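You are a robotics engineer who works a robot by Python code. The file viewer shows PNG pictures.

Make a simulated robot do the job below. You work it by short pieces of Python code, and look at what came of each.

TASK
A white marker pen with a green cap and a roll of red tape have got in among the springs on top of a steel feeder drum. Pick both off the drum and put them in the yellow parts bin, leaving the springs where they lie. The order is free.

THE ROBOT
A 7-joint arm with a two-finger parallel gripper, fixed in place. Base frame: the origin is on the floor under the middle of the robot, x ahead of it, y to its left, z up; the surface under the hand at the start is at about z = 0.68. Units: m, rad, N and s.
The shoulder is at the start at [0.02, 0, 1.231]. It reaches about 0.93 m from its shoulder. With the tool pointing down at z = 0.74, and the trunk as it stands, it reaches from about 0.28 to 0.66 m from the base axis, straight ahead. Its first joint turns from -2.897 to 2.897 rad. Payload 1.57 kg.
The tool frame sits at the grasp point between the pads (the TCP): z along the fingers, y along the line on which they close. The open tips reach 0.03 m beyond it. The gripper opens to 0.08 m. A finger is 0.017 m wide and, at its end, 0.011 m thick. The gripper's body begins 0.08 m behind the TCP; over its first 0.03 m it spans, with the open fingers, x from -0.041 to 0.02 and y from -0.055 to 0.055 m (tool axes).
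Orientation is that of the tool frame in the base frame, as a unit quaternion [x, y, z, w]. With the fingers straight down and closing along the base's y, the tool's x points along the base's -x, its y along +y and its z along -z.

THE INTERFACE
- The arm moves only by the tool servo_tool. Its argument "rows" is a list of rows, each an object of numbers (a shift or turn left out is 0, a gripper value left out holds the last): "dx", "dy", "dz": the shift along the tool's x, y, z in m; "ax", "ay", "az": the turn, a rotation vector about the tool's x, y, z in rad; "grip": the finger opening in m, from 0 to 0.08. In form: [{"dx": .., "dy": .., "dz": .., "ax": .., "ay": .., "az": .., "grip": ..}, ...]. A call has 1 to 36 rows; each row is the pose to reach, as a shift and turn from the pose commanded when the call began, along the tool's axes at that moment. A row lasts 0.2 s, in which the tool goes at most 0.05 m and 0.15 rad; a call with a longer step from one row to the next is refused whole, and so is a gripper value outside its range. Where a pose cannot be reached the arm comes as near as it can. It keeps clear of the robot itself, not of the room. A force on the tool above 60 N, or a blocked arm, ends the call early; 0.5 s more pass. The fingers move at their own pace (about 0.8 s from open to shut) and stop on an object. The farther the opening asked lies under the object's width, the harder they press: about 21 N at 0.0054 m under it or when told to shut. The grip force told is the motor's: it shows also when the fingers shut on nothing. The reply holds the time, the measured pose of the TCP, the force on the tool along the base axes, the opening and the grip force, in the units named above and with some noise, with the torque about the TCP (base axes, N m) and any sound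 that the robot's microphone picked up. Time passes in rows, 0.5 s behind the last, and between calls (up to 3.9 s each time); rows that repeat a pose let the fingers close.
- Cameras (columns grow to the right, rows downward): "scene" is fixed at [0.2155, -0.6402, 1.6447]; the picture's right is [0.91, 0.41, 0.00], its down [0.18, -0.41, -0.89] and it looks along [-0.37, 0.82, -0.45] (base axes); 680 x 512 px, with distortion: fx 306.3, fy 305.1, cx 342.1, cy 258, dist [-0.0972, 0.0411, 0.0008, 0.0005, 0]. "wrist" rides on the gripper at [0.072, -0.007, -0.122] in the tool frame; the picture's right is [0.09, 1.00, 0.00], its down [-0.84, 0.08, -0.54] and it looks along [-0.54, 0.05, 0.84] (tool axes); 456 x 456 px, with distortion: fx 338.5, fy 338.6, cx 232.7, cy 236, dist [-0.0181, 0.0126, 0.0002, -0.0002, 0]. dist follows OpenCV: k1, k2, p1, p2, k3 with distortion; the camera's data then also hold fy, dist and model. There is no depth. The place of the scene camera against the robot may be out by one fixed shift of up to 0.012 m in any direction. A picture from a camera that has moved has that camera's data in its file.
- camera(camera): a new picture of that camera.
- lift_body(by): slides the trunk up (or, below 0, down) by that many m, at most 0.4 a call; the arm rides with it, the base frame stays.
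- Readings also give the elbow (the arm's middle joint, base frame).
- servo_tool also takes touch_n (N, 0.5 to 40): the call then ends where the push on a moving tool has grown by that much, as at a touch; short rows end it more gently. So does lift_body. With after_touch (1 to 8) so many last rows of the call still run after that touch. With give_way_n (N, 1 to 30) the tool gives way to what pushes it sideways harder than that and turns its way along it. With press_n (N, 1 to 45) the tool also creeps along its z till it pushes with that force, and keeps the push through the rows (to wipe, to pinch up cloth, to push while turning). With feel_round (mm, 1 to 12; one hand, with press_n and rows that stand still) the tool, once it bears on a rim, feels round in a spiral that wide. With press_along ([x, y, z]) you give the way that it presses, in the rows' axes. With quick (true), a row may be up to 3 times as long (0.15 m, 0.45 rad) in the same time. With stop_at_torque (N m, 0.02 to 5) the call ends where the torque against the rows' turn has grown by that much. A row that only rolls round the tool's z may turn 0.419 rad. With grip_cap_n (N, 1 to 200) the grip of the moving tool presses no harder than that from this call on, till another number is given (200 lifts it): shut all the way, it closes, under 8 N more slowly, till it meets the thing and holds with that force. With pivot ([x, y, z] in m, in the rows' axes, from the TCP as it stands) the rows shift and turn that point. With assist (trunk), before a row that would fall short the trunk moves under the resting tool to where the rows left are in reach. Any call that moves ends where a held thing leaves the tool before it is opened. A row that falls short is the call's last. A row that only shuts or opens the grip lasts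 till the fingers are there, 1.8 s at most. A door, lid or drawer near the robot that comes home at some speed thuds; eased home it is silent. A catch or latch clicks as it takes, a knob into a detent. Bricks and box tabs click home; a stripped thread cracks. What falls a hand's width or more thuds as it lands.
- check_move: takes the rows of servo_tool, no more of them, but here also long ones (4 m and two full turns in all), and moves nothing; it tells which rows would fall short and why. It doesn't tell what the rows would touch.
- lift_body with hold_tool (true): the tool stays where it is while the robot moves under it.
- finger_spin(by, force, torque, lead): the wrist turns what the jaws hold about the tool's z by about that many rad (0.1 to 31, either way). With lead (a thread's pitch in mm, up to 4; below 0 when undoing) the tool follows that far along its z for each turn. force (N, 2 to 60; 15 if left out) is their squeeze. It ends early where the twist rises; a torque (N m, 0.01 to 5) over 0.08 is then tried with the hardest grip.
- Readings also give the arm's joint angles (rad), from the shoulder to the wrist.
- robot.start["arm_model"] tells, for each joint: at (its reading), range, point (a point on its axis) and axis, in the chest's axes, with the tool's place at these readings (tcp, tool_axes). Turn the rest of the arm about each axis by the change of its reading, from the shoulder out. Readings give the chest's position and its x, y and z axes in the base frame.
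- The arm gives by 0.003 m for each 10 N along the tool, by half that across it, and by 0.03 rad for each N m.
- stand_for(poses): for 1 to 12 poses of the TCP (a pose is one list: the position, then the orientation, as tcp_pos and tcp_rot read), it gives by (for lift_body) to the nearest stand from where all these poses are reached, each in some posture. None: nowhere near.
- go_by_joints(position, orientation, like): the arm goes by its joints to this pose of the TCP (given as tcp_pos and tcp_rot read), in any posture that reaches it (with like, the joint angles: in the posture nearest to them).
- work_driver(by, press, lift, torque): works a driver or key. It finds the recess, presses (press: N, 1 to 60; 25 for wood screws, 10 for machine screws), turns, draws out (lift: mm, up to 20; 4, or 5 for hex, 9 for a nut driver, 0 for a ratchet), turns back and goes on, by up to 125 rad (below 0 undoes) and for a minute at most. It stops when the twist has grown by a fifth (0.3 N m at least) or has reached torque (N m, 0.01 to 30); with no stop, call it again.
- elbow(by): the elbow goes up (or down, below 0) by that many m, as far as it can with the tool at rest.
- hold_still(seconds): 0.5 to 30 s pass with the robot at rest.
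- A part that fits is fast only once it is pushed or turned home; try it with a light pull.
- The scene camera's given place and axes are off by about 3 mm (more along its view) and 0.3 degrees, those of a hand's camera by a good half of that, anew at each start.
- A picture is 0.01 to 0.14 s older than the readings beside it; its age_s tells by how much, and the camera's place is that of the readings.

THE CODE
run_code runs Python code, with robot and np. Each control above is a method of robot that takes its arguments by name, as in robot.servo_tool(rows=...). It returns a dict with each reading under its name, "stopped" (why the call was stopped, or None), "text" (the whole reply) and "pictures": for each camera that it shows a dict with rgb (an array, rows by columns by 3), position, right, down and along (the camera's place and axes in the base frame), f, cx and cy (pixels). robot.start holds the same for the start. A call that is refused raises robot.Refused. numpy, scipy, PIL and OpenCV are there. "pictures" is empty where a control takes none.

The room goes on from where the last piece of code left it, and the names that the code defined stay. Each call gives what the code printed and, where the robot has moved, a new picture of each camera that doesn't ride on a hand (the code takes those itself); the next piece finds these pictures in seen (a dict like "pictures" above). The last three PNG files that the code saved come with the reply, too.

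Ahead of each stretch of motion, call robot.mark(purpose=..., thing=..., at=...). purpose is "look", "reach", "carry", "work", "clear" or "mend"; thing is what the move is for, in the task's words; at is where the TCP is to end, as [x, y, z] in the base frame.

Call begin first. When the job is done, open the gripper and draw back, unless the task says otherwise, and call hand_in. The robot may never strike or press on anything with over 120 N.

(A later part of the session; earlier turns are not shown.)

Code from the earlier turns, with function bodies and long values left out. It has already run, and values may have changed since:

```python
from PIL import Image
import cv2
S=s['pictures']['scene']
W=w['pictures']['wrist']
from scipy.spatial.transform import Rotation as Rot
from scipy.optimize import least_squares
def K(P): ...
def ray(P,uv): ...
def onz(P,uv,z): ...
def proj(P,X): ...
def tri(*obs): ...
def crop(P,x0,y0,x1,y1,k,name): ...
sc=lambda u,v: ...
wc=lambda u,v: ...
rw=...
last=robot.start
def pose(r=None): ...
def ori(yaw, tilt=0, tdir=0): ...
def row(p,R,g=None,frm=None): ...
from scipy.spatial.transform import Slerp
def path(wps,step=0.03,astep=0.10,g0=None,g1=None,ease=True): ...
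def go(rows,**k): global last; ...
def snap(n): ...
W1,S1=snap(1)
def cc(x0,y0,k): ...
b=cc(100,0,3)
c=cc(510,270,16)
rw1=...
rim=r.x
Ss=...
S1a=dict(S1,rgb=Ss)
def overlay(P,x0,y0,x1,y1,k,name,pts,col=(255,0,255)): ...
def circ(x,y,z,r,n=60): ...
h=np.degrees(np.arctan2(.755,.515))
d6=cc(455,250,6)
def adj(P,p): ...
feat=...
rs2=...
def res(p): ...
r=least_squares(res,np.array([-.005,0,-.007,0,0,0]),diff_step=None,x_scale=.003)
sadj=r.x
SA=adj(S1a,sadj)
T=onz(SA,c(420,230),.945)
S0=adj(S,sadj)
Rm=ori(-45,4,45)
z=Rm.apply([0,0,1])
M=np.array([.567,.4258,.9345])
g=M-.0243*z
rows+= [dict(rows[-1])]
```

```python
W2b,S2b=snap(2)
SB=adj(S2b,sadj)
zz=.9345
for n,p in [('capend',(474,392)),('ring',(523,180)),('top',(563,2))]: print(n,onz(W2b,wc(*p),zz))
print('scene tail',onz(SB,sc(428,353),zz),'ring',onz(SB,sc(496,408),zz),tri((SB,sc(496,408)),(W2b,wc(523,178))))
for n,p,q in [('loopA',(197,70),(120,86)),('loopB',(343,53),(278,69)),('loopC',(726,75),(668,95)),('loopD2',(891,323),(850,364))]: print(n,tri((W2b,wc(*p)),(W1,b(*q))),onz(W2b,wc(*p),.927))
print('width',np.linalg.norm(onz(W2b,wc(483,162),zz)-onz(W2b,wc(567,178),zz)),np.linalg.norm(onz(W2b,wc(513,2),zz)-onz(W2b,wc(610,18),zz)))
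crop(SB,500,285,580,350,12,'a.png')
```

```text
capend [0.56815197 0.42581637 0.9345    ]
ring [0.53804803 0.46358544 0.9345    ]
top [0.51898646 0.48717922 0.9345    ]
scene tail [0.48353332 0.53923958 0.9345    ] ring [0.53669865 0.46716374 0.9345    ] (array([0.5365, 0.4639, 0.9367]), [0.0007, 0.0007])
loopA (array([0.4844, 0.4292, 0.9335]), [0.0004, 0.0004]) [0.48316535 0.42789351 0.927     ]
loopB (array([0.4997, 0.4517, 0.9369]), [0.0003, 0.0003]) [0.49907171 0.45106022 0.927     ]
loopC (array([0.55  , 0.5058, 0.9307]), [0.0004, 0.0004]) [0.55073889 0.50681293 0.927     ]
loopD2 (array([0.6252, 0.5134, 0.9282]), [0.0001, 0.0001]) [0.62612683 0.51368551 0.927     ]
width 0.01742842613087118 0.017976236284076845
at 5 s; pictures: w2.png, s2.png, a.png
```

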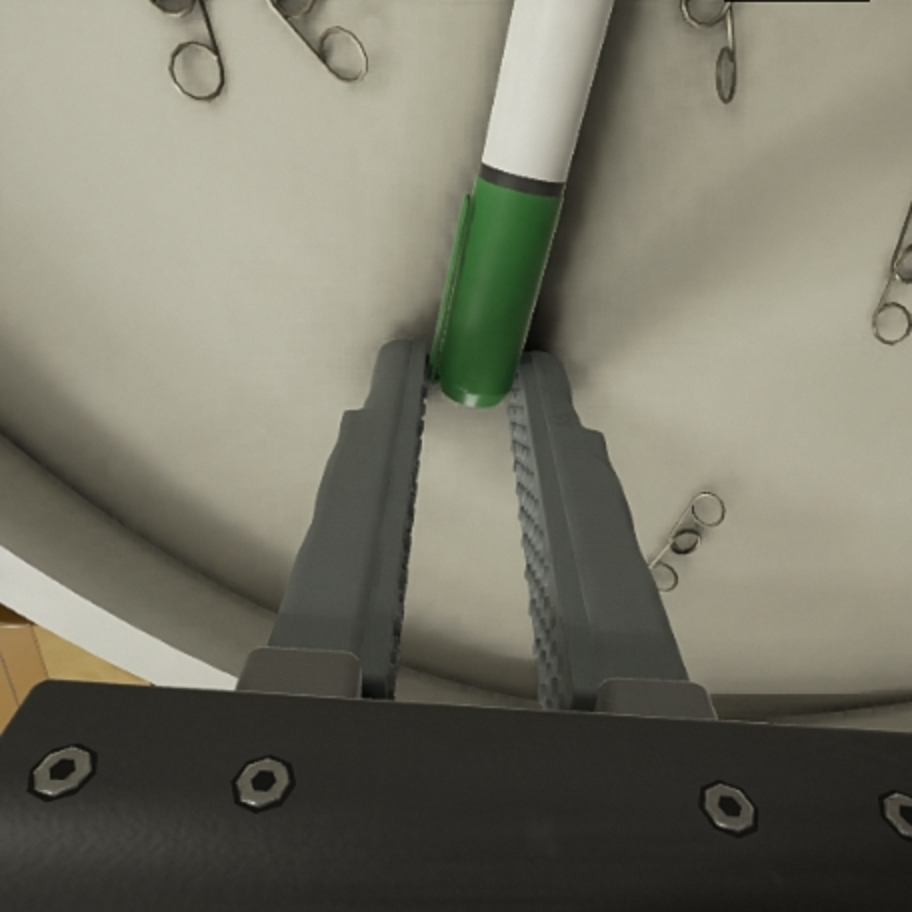

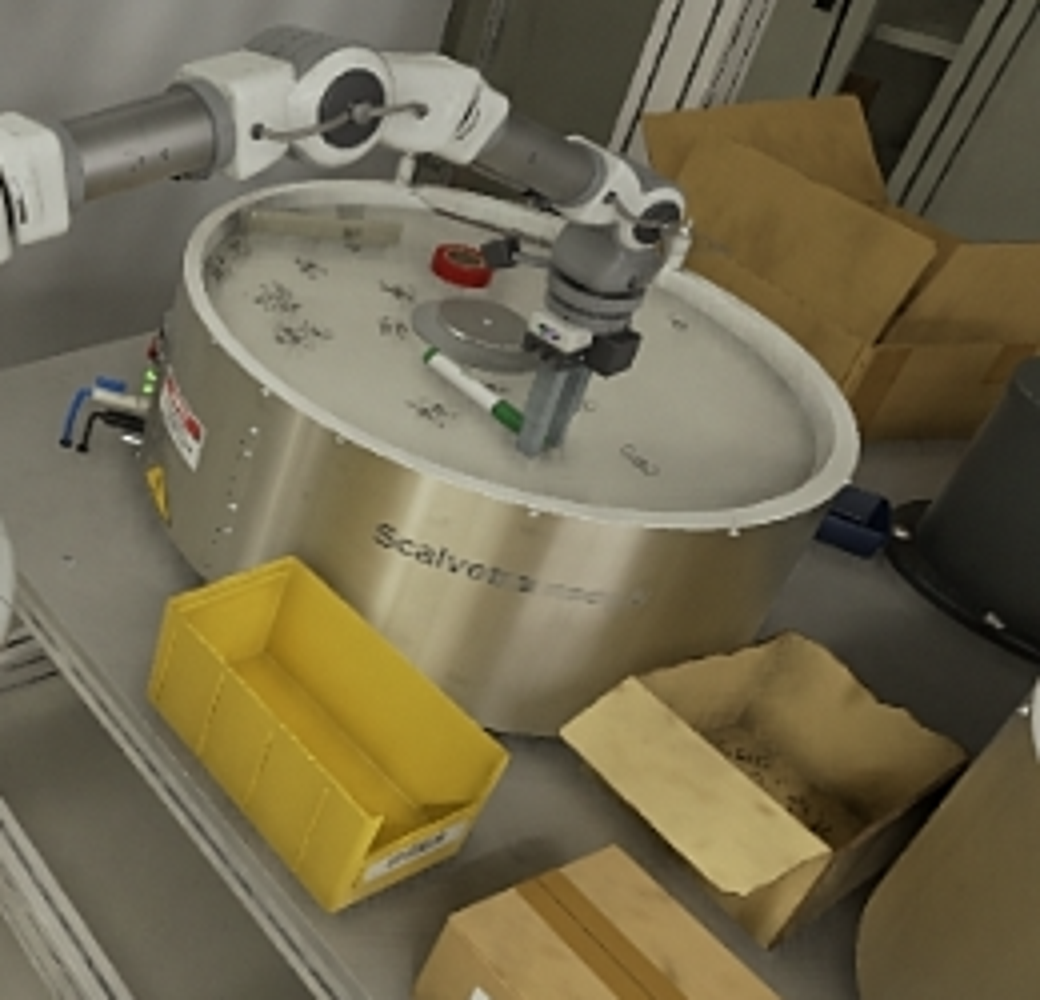

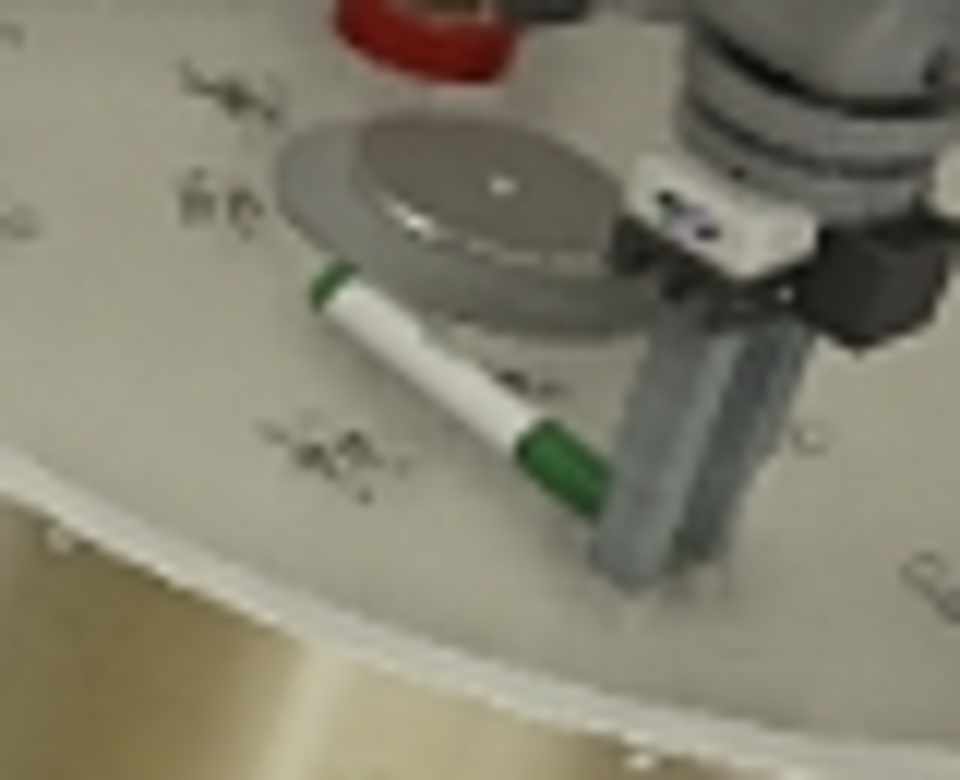

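```python
u=np.array([-.625,.781,0]); M=np.array([.5682,.4258,.9345])+.061*u
Rm=ori(-51.3,4,38.7); z=Rm.apply([0,0,1]); g=M-.0240*z
p0,Q=pose()
robot.mark(purpose='mend',thing='white marker pen with a green cap',at=[float(v) for v in g])
rows=[dict(grip=.03)]+path([(p0+.015*u+[0,0,.010],ori(-47,4,43)),(g-.008*u+[0,0,.010],Rm),(g,Rm)],step=.015,g1=.03)
go(rows)
W3,S3=snap(3)
```

```text
clock: 7.4
tcp_pos: [0.528, 0.4717, 0.9591]
tcp_rot: [0.431, 0.901, 0.033, 0.015]
force: [-0.2, 0.4, 0.7]
torque: [0.0, 0.01, 0.01]
finger_gap: 0.0296
finger_force: 0.1
joint angles: [-0.822, 1.295, -0.216, 0.728, 0.236, 1.063, 1.555]
elbow: [0.2695, 0.2558, 1.2998]
joints allow a turn about the tool's z of: [1.571, -4.887]
trunk travel left (down, up): [-0.411, 0.069]
chest position: [-0.0006, 0.0002, 1.2318]
chest axes: [[1.0, 0.0, 0.0], [0.0, 1.0, 0.0], [0.0, 0.0, 1.0]]
at 7 s; pictures: scene, w3.png, s3.png
```

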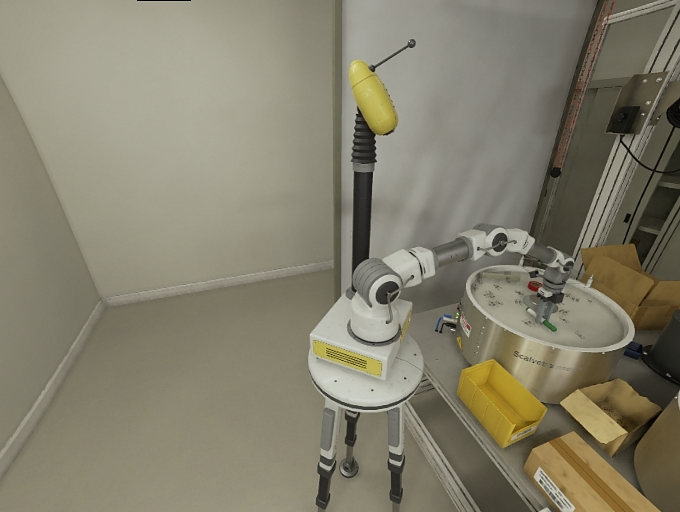

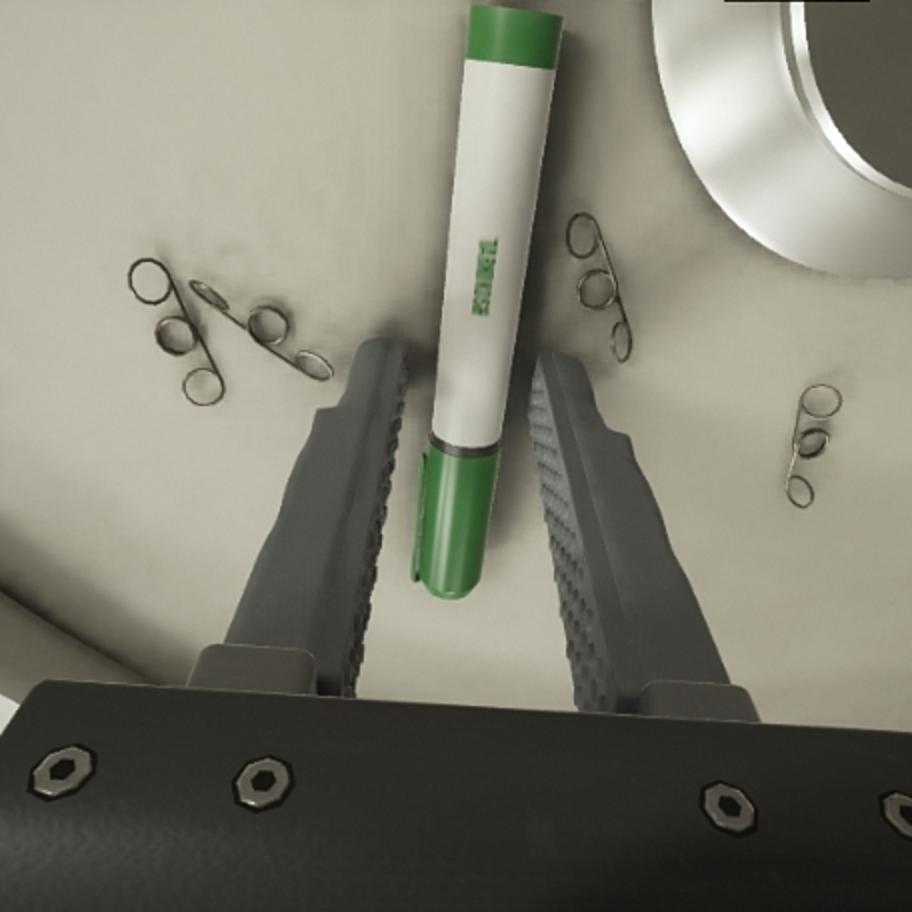

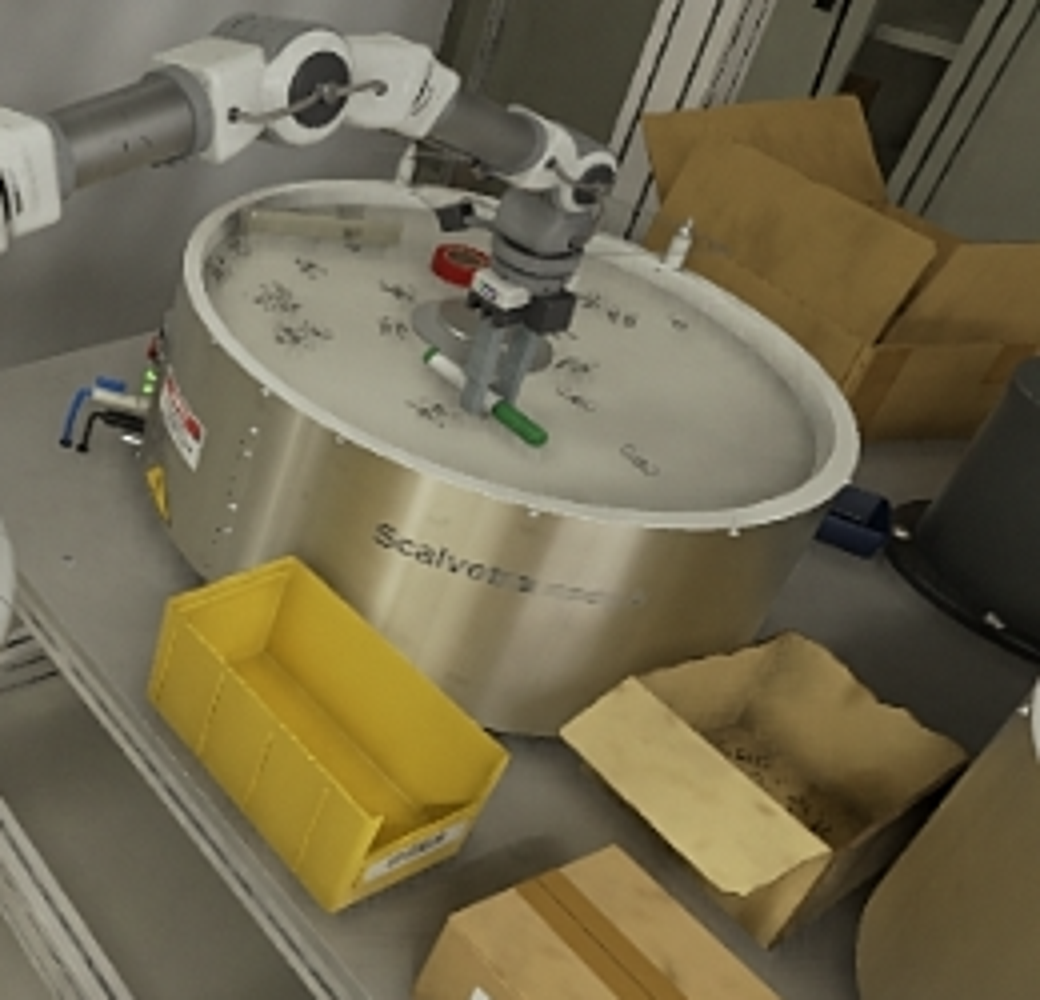

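```python
go([dict(dz=.0008,grip=0.0)])
W4,S4=snap(4)
T=np.array([.533,.741,.940]); h=np.degrees(np.arctan2(T[1],T[0]-.02))
for p in (25,30,33):
  for dl in (0,8):
    R=ori(h+dl+180,90-p,h+dl); z=R.apply([0,0,1]); g=T-.022*z
    print(p,dl,robot.check_move(rows=[row(g,R)])['text'])
```

```text
clock: 8.3
tcp_pos: [0.5281, 0.4719, 0.959]
tcp_rot: [0.431, 0.901, 0.033, 0.015]
force: [-0.3, 0.5, 1.0]
torque: [0.03, -0.04, -0.01]
finger_gap: 0.0156
finger_force: 20.6
joint angles: [-0.822, 1.297, -0.216, 0.726, 0.236, 1.061, 1.555]
elbow: [0.2695, 0.2558, 1.2998]
joints allow a turn about the tool's z of: [1.571, -4.887]
trunk travel left (down, up): [-0.411, 0.069]
chest position: [-0.0006, 0.0002, 1.2318]
chest axes: [[1.0, 0.0, 0.0], [0.0, 1.0, 0.0], [0.0, 0.0, 1.0]]
25 0 every row is in reach
25 8 every row is in reach
30 0 would fall short: row 1 (row 1: the arm is stretched; short by 0.008 m and 0.052 rad; the last pose is in reach with the trunk moved by -0.05 m; with assist the robot looks for a place from which the rows are in reach)
30 8 would fall short: row 1 (row 1: the arm is stretched; short by 0.016 m and 0.087 rad; the last pose is in reach with the trunk moved by -0.05 m; with assist the robot looks for a place from which the rows are in reach)
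33 0 would fall short: row 1 (row 1: the arm is stretched; short by 0.016 m and 0.087 rad; the last pose is in reach with the trunk moved by -0.05 m; with assist the robot looks for a place from which the rows are in reach)
33 8 would fall short: row 1 (row 1: the arm is stretched; short by 0.027 m and 0.14 rad; the last pose is in reach with the trunk moved by -0.1 m; with assist the robot looks for a place from which the rows are in reach)
at 8 s; pictures: scene, w4.png, s4.png
```

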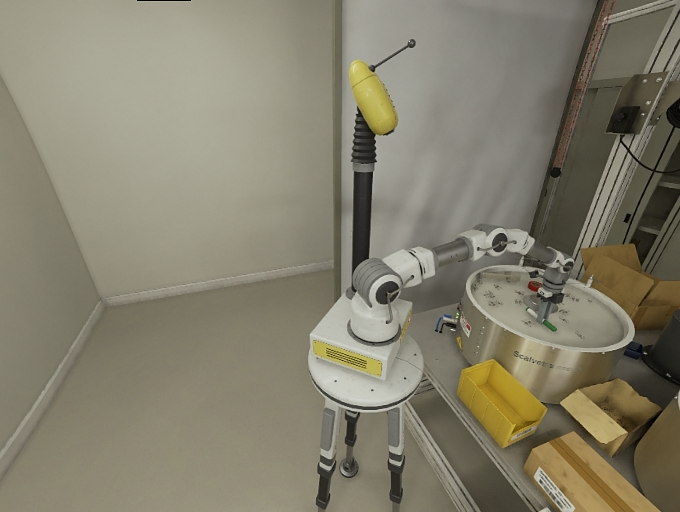

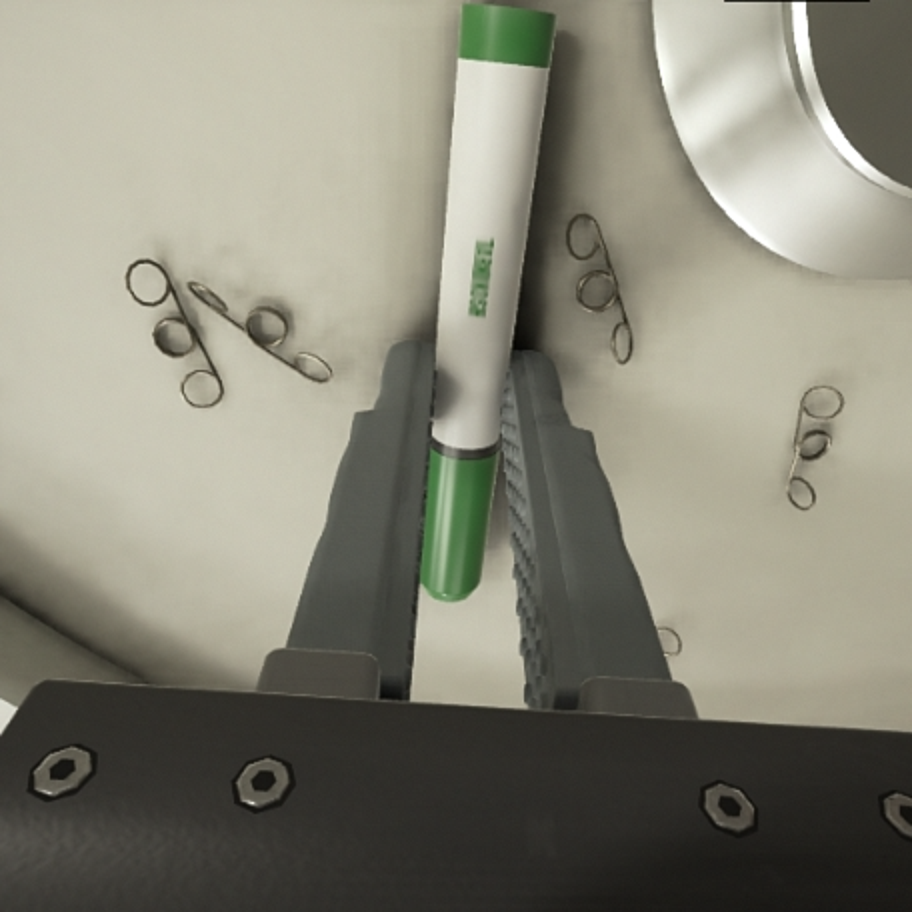

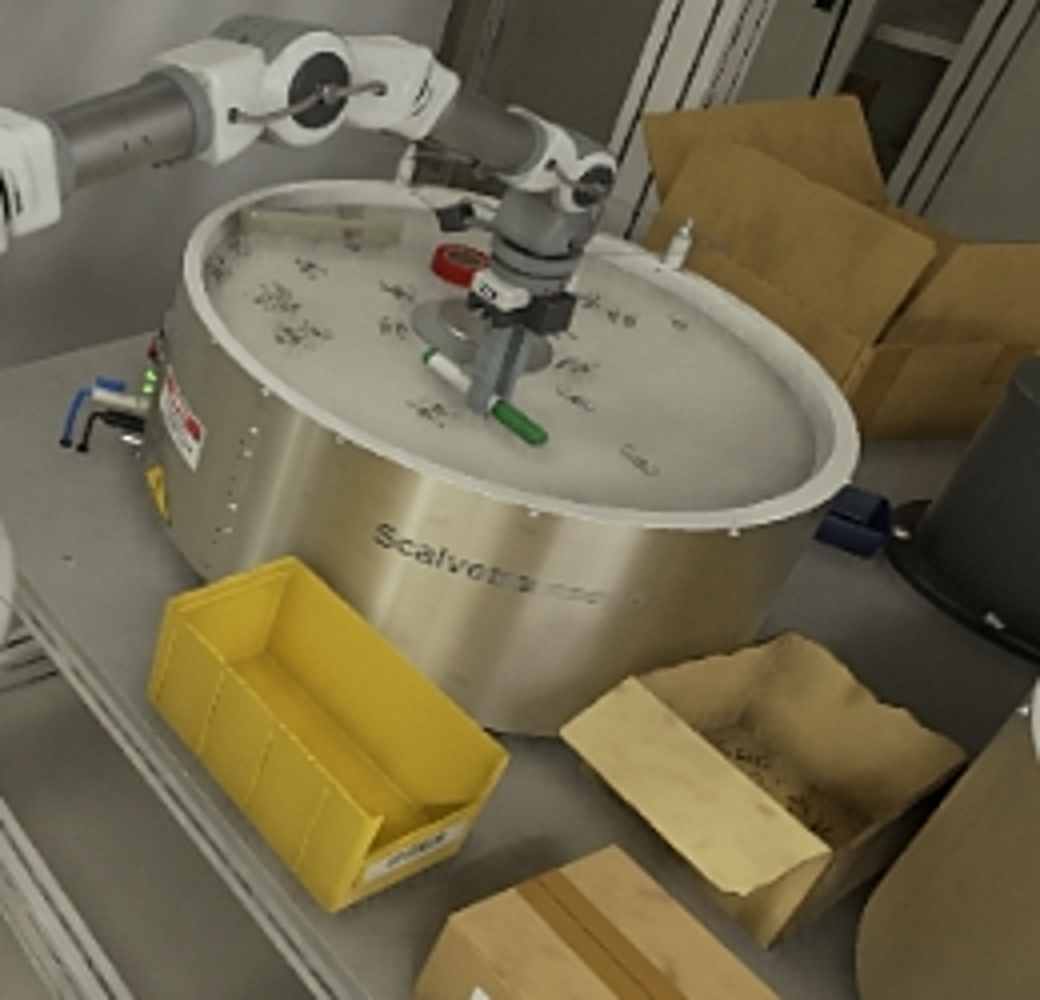

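```python
p0,Q=pose(); Rb=ori(-45,8,45)
robot.mark(purpose='carry',thing='white marker pen with a green cap',at=[.435,.205,.72])
rows=path([(p0+[-.003,-.006,.045],Q),(np.array([.452,.29,1.012]),ori(-47,6,43)),(np.array([.417,.198,.94]),Rb),(np.array([.418,.192,.87]),Rb)],step=.036)
print(len(rows),robot.check_move(rows=rows)['text'])
go(rows)
W5,S5=snap(5)
```

```text
16 every row is in reach
clock: 11.9
tcp_pos: [0.4171, 0.1926, 0.8698]
tcp_rot: [0.384, 0.921, 0.064, 0.027]
force: [0.1, -0.4, -0.3]
torque: [-0.01, -0.04, 0.01]
finger_gap: 0.0156
finger_force: 21.0
joint angles: [-0.396, 0.935, 0.037, 2.005, 0.286, 0.075, 0.923]
elbow: [0.3052, 0.1187, 1.4197]
joints allow a turn about the tool's z of: [2.967, -5.411]
trunk travel left (down, up): [-0.411, 0.069]
chest position: [-0.0006, 0.0002, 1.2318]
chest axes: [[1.0, 0.0, 0.0], [0.0, 1.0, 0.0], [0.0, 0.0, 1.0]]
at 12 s; pictures: scene, w5.png, s5.png
```

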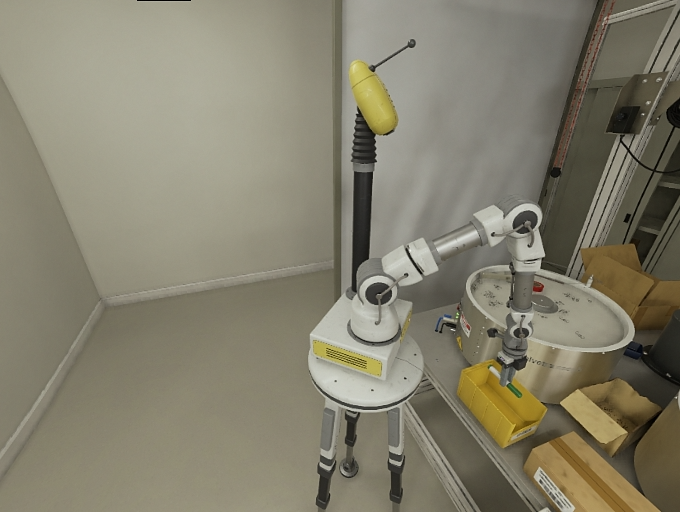

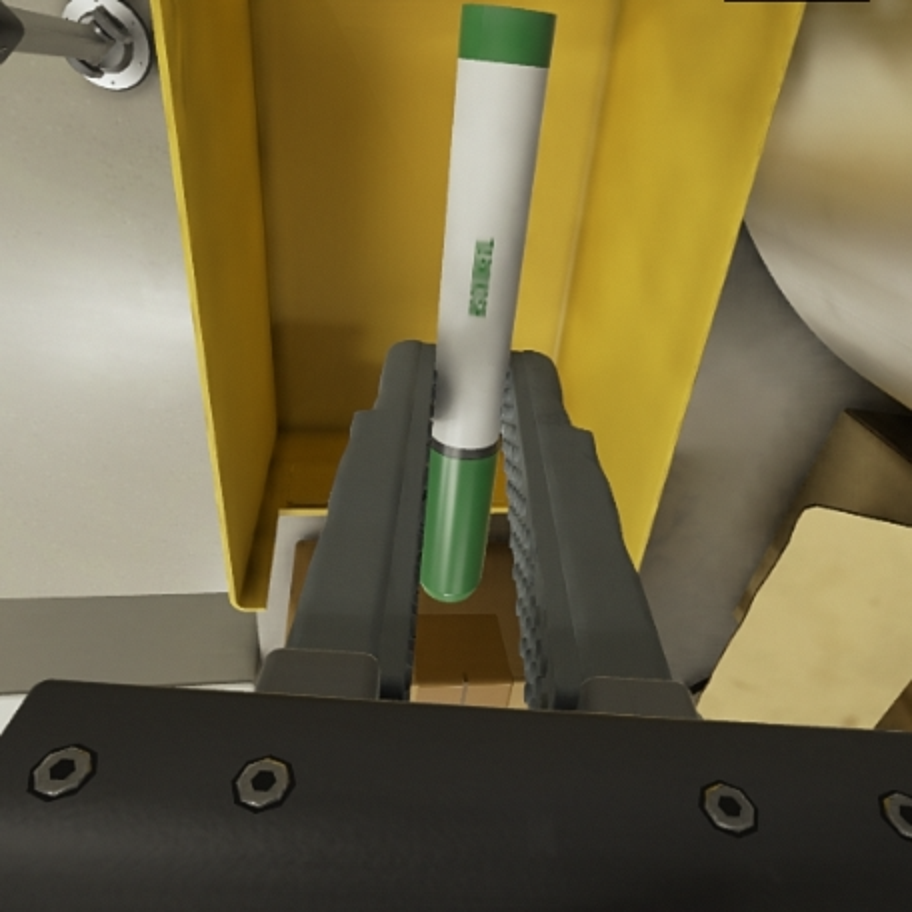

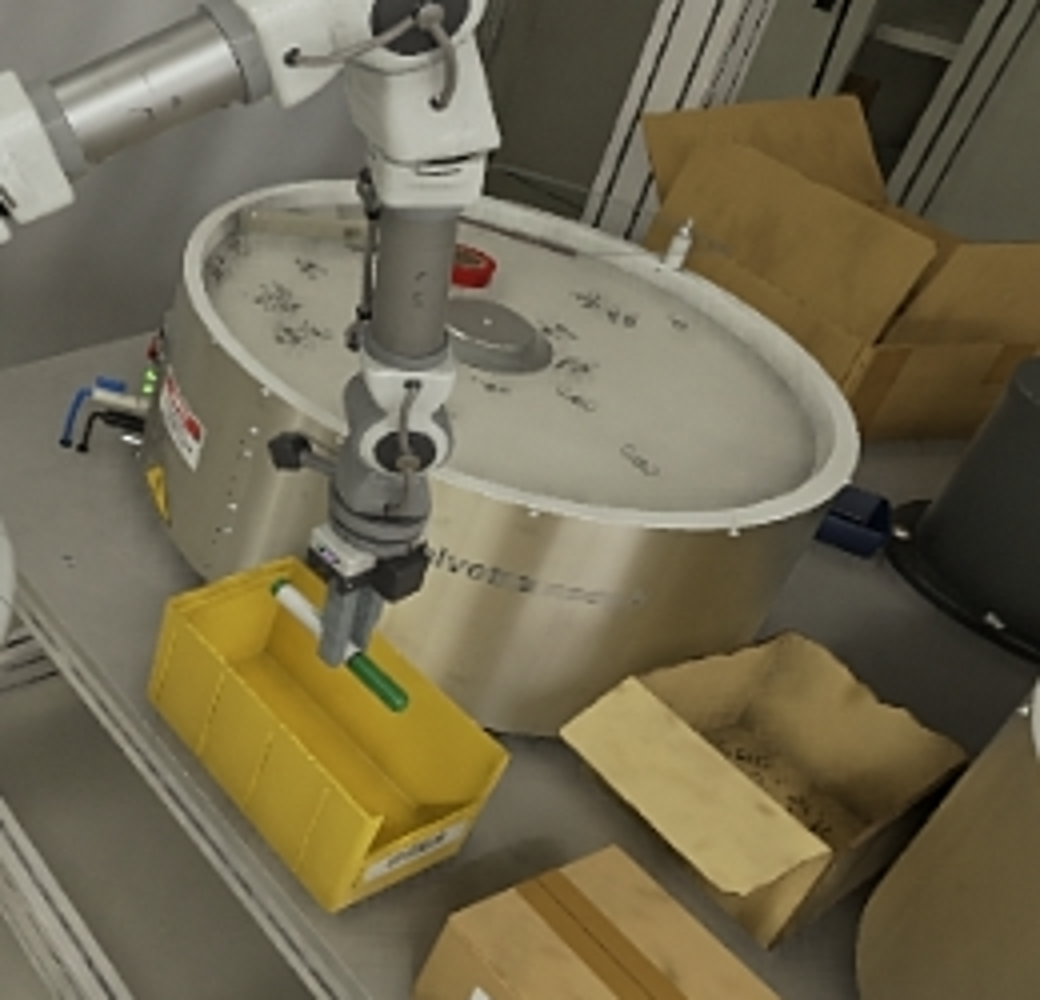

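```python
print('FLtop',tri((W5,wc(235,607)),(W,wc(189,208))))
print('FLfloor',tri((W5,wc(277,431)),(W,wc(245,176))))
print('FLlip',tri((W5,wc(279,513)),(W,wc(228,200))))
C=np.array([.4165,.2055,0]); ea=np.array([-.7071,.7071,0]); el=np.array([.7071,.7071,0])
def binc(X): return np.round([(X-C)@ea,(X-C)@el,X[2]],4)
for zz in (.803,.808):
  for n,p in [('Lout',(152,5)),('Lout',(230,600)),('Lin',(162,5)),('Lin',(240,600)),('Rout',(803,5)),('Rout',(642,565))]: print(n,binc(onz(W5,wc(*p),zz)))
  for n,p in [('BR',(624,142)),('B',(543,3)),('FR',(348,368)),('FL',(189,208))]: print(n,binc(onz(W,wc(*p),zz)))
for n,p in [('L',(250,5)),('L',(277,431)),('R',(622,5)),('R',(558,360))]: print(n,binc(onz(W5,wc(*p),.684)))
print(binc(onz(W,wc(590,122),.684)),binc(pose()[0]))
```

```text
FLtop (array([0.4456, 0.0732, 0.8058]), [0.0015, 0.0015])
FLfloor (array([0.4487, 0.0727, 0.6754]), [0.0004, 0.0004])
FLlip (array([0.451 , 0.0818, 0.753 ]), [0.0006, 0.0006])
Lout [ 0.0628 -0.0754  0.803 ]
Lout [-0.1129 -0.0765  0.803 ]
Lin [ 0.063  -0.0734  0.803 ]
Lin [-0.1131 -0.073   0.803 ]
Rout [0.0764 0.0757 0.803 ]
Rout [-0.1022  0.0767  0.803 ]
BR [0.1152 0.0711 0.803 ]
B [ 0.1186 -0.0155  0.803 ]
FR [-0.1161  0.0696  0.803 ]
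FL [-0.1157 -0.0718  0.803 ]
Lout [ 0.0628 -0.0743  0.808 ]
Lout [-0.1082 -0.0753  0.808 ]
Lin [ 0.063  -0.0723  0.808 ]
Lin [-0.1084 -0.072   0.808 ]
Rout [0.076  0.0728 0.808 ]
Rout [-0.0977  0.0737  0.808 ]
BR [0.1148 0.07   0.808 ]
B [ 0.1181 -0.0156  0.808 ]
FR [-0.114   0.0685  0.808 ]
FL [-0.1136 -0.0713  0.808 ]
L [ 0.0659 -0.0689  0.684 ]
L [-0.1116 -0.0705  0.684 ]
R [0.0783 0.0704 0.684 ]
R [-0.0699  0.069   0.684 ]
[0.1137 0.0702 0.684 ] [-0.0095 -0.0087  0.8698]
at 12 s; pictures: none, as the robot has not moved
```

```python
def fromb(a,l,z): return C+a*ea+l*el+[0,0,z]
Rb=ori(-45,14,45)
robot.mark(purpose='carry',thing='white marker pen with a green cap',at=[float(v) for v in fromb(-.03,.026,.714)])
rows=path([(fromb(-.026,.022,.80),Rb),(fromb(-.03,.026,.732),Rb)],step=.03)
print(robot.check_move(rows=rows)['text'])
go(rows)
if not last['stopped'] and np.linalg.norm(last['force'])<3:
    go(path([(fromb(-.03,.026,.706),Rb)],step=.003,ease=False),touch_n=2.5)
W6,S6=snap(6)
```

```text
every row is in reach
clock: 13.8
tcp_pos: [0.4579, 0.2032, 0.7323]
tcp_rot: [0.379, 0.917, 0.115, 0.047]
force: [0.5, 0.5, -0.5]
torque: [0.0, -0.02, -0.02]
finger_gap: 0.0156
finger_force: 21.4
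joint angles: [-0.265, 1.339, 0.147, 1.695, 0.227, -0.11, 0.84]
elbow: [0.3656, 0.0977, 1.2797]
joints allow a turn about the tool's z of: [4.014, -6.283]
trunk travel left (down, up): [-0.411, 0.069]
chest position: [-0.0006, 0.0002, 1.2318]
chest axes: [[1.0, 0.0, 0.0], [0.0, 1.0, 0.0], [0.0, 0.0, 1.0]]
clock: 15.7
tcp_pos: [0.4559, 0.2017, 0.7177]
tcp_rot: [0.379, 0.917, 0.113, 0.047]
force: [0.2, 0.0, 1.6]
torque: [0.0, 0.02, -0.01]
finger_gap: 0.0156
finger_force: 20.4
joint angles: [-0.264, 1.377, 0.148, 1.667, 0.225, -0.12, 0.834]
elbow: [0.3658, 0.0992, 1.2653]
joints allow a turn about the tool's z of: [4.014, -6.283]
trunk travel left (down, up): [-0.411, 0.069]
chest position: [-0.0006, 0.0002, 1.2317]
chest axes: [[1.0, 0.0, 0.0], [0.0, 1.0, 0.0], [0.0, 0.0, 1.0]]
stopped in row 7: the force on the tool changed by as much as was asked; the commanded pose now lies on the row's line, as far along as the tool got
at 16 s; pictures: scene, w6.png, s6.png
```

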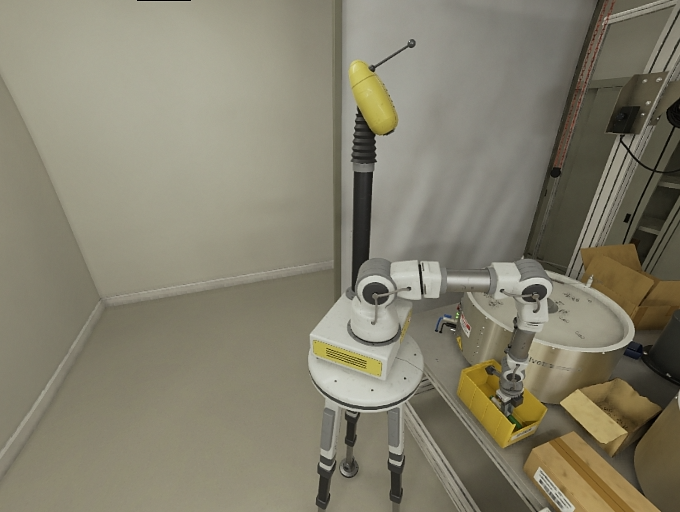

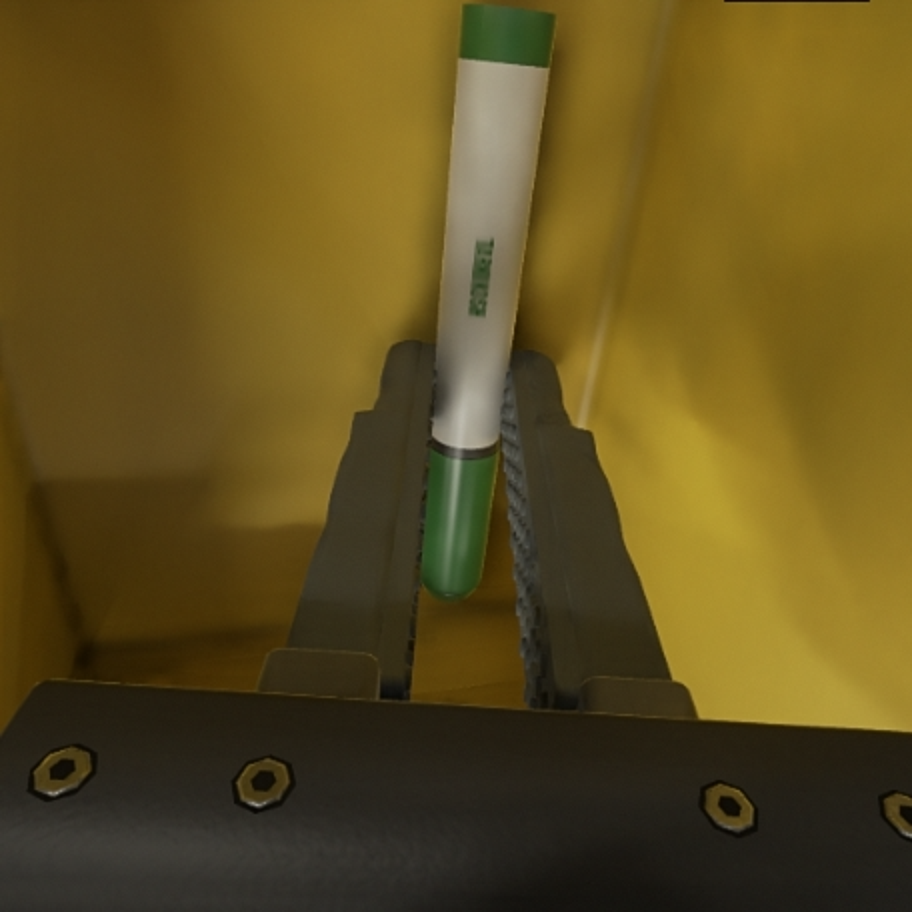

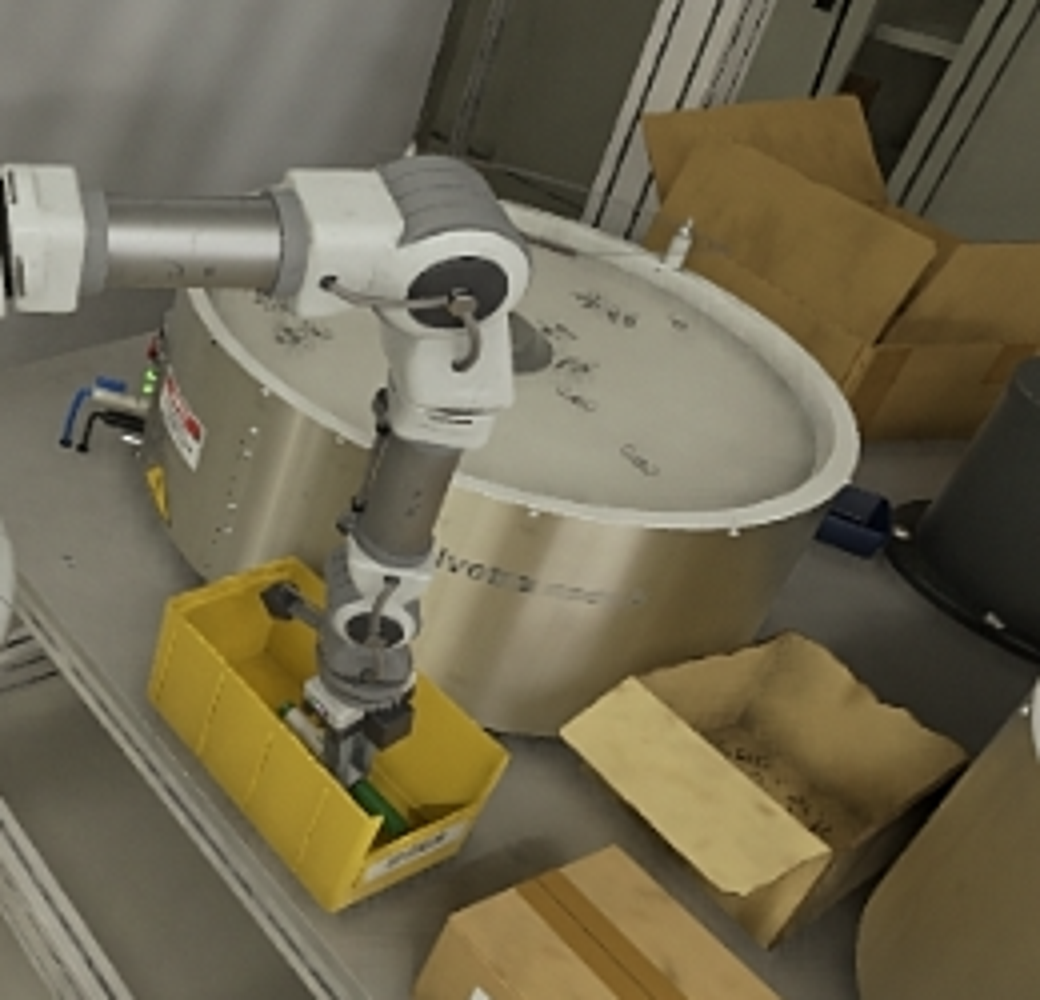

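```python
up=fromb(-.02,.012,.87)
robot.mark(purpose='clear',thing='white marker pen with a green cap',at=[float(v) for v in up])
p0,Q=pose(); z=Q.apply([0,0,1])
rows=[dict(dz=-.002,grip=.028),dict(dz=-.003,grip=.028)]+path([(p0-.035*z,Rb),(up,Rb)],step=.035,g1=.028)
go(rows)
W7,S7=snap(7)
dl=4; Rt=ori(h+dl+180,60,h+dl); zt=Rt.apply([0,0,1]); gt=T-.022*zt
pre=gt-.055*zt+[0,0,.008]; hi=pre+[0,0,.11]
sl=Slerp([0,1],Rot.from_quat([Rb.as_quat(),Rt.as_quat()]))
rows=path([(np.array([.44,.265,1.02]),sl(.2)),(np.array([.465,.45,1.09]),sl(.6)),(hi,Rt)],step=.038,g0=.028,g1=.08)
print(len(rows),robot.check_move(rows=rows)['text'],hi)
```

```text
clock: 17.8
tcp_pos: [0.4393, 0.2018, 0.8701]
tcp_rot: [0.379, 0.917, 0.113, 0.047]
force: [-0.7, 0.9, 0.1]
torque: [0.0, 0.01, 0.01]
finger_gap: 0.0275
finger_force: 0.1
joint angles: [-0.29, 0.951, 0.133, 1.993, 0.286, -0.024, 0.853]
elbow: [0.318, 0.0942, 1.415]
joints allow a turn about the tool's z of: [3.491, -5.934]
trunk travel left (down, up): [-0.411, 0.069]
chest position: [-0.0006, 0.0002, 1.2317]
chest axes: [[1.0, 0.0, 0.0], [0.0, 1.0, 0.0], [0.0, 0.0, 1.0]]
22 every row is in reach [0.49895983 0.68365877 1.0965    ]
at 18 s; pictures: scene, w7.png, s7.png
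```

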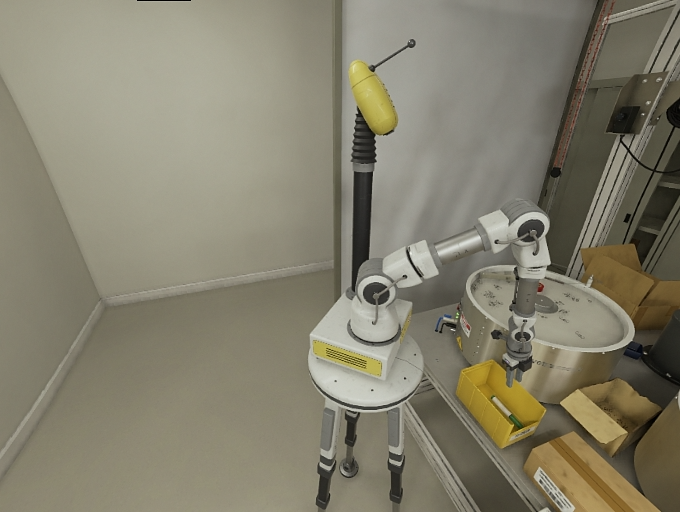

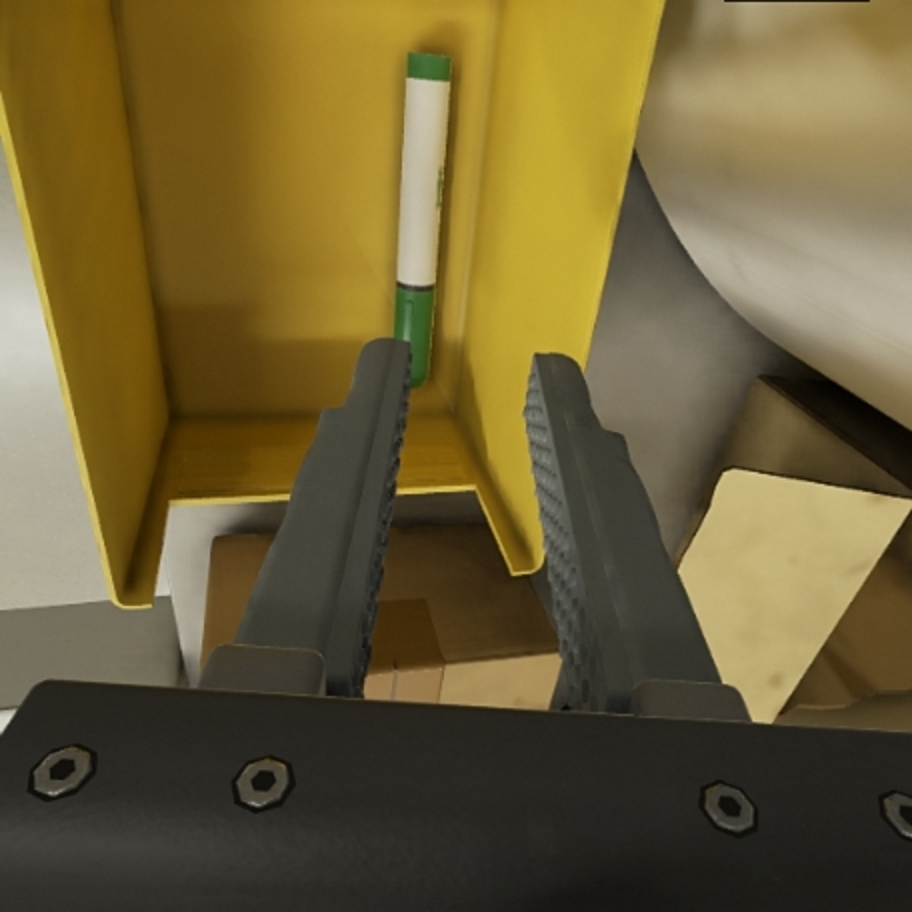

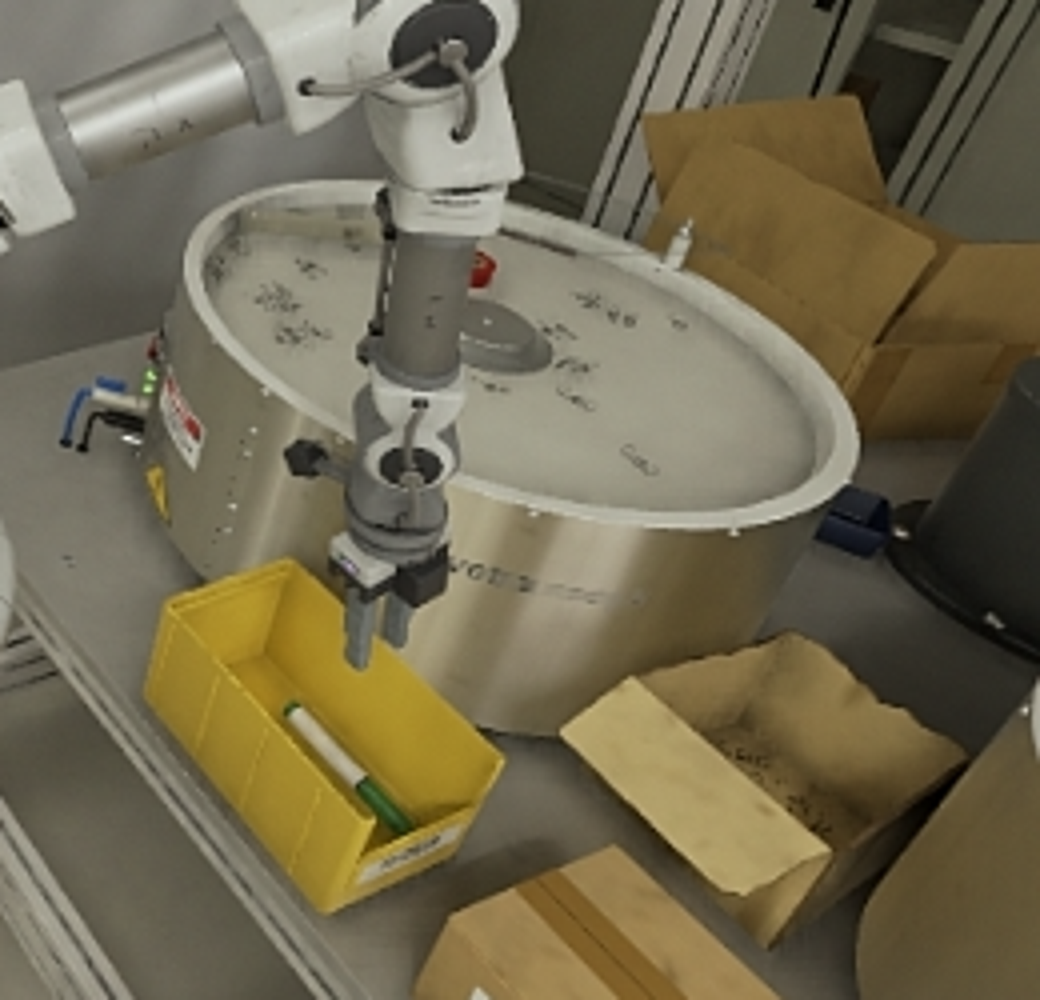

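```python
robot.mark(purpose='reach',thing='roll of red tape',at=[float(v) for v in gt])
go(rows)
W8,S8=snap(8)
crop(S5,500,245,620,310,9,'a.png')
```

```text
clock: 22.9
tcp_pos: [0.5014, 0.6834, 1.0966]
tcp_rot: [0.752, 0.428, 0.435, -0.249]
force: [1.0, -0.5, 0.4]
torque: [-0.01, 0.01, 0.01]
finger_gap: 0.0801
finger_force: 0.1
joint angles: [-0.714, 1.152, 0.469, 1.035, 1.166, -0.124, 1.553]
elbow: [0.2699, 0.2356, 1.3499]
joints allow a turn about the tool's z of: [2.793, -6.283]
trunk travel left (down, up): [-0.411, 0.069]
chest position: [-0.0006, 0.0002, 1.2323]
chest axes: [[1.0, 0.0, 0.0], [0.0, 1.0, 0.0], [0.0, 0.0, 1.0]]
at 23 s; pictures: scene, w8.png, s8.png, a.png
```

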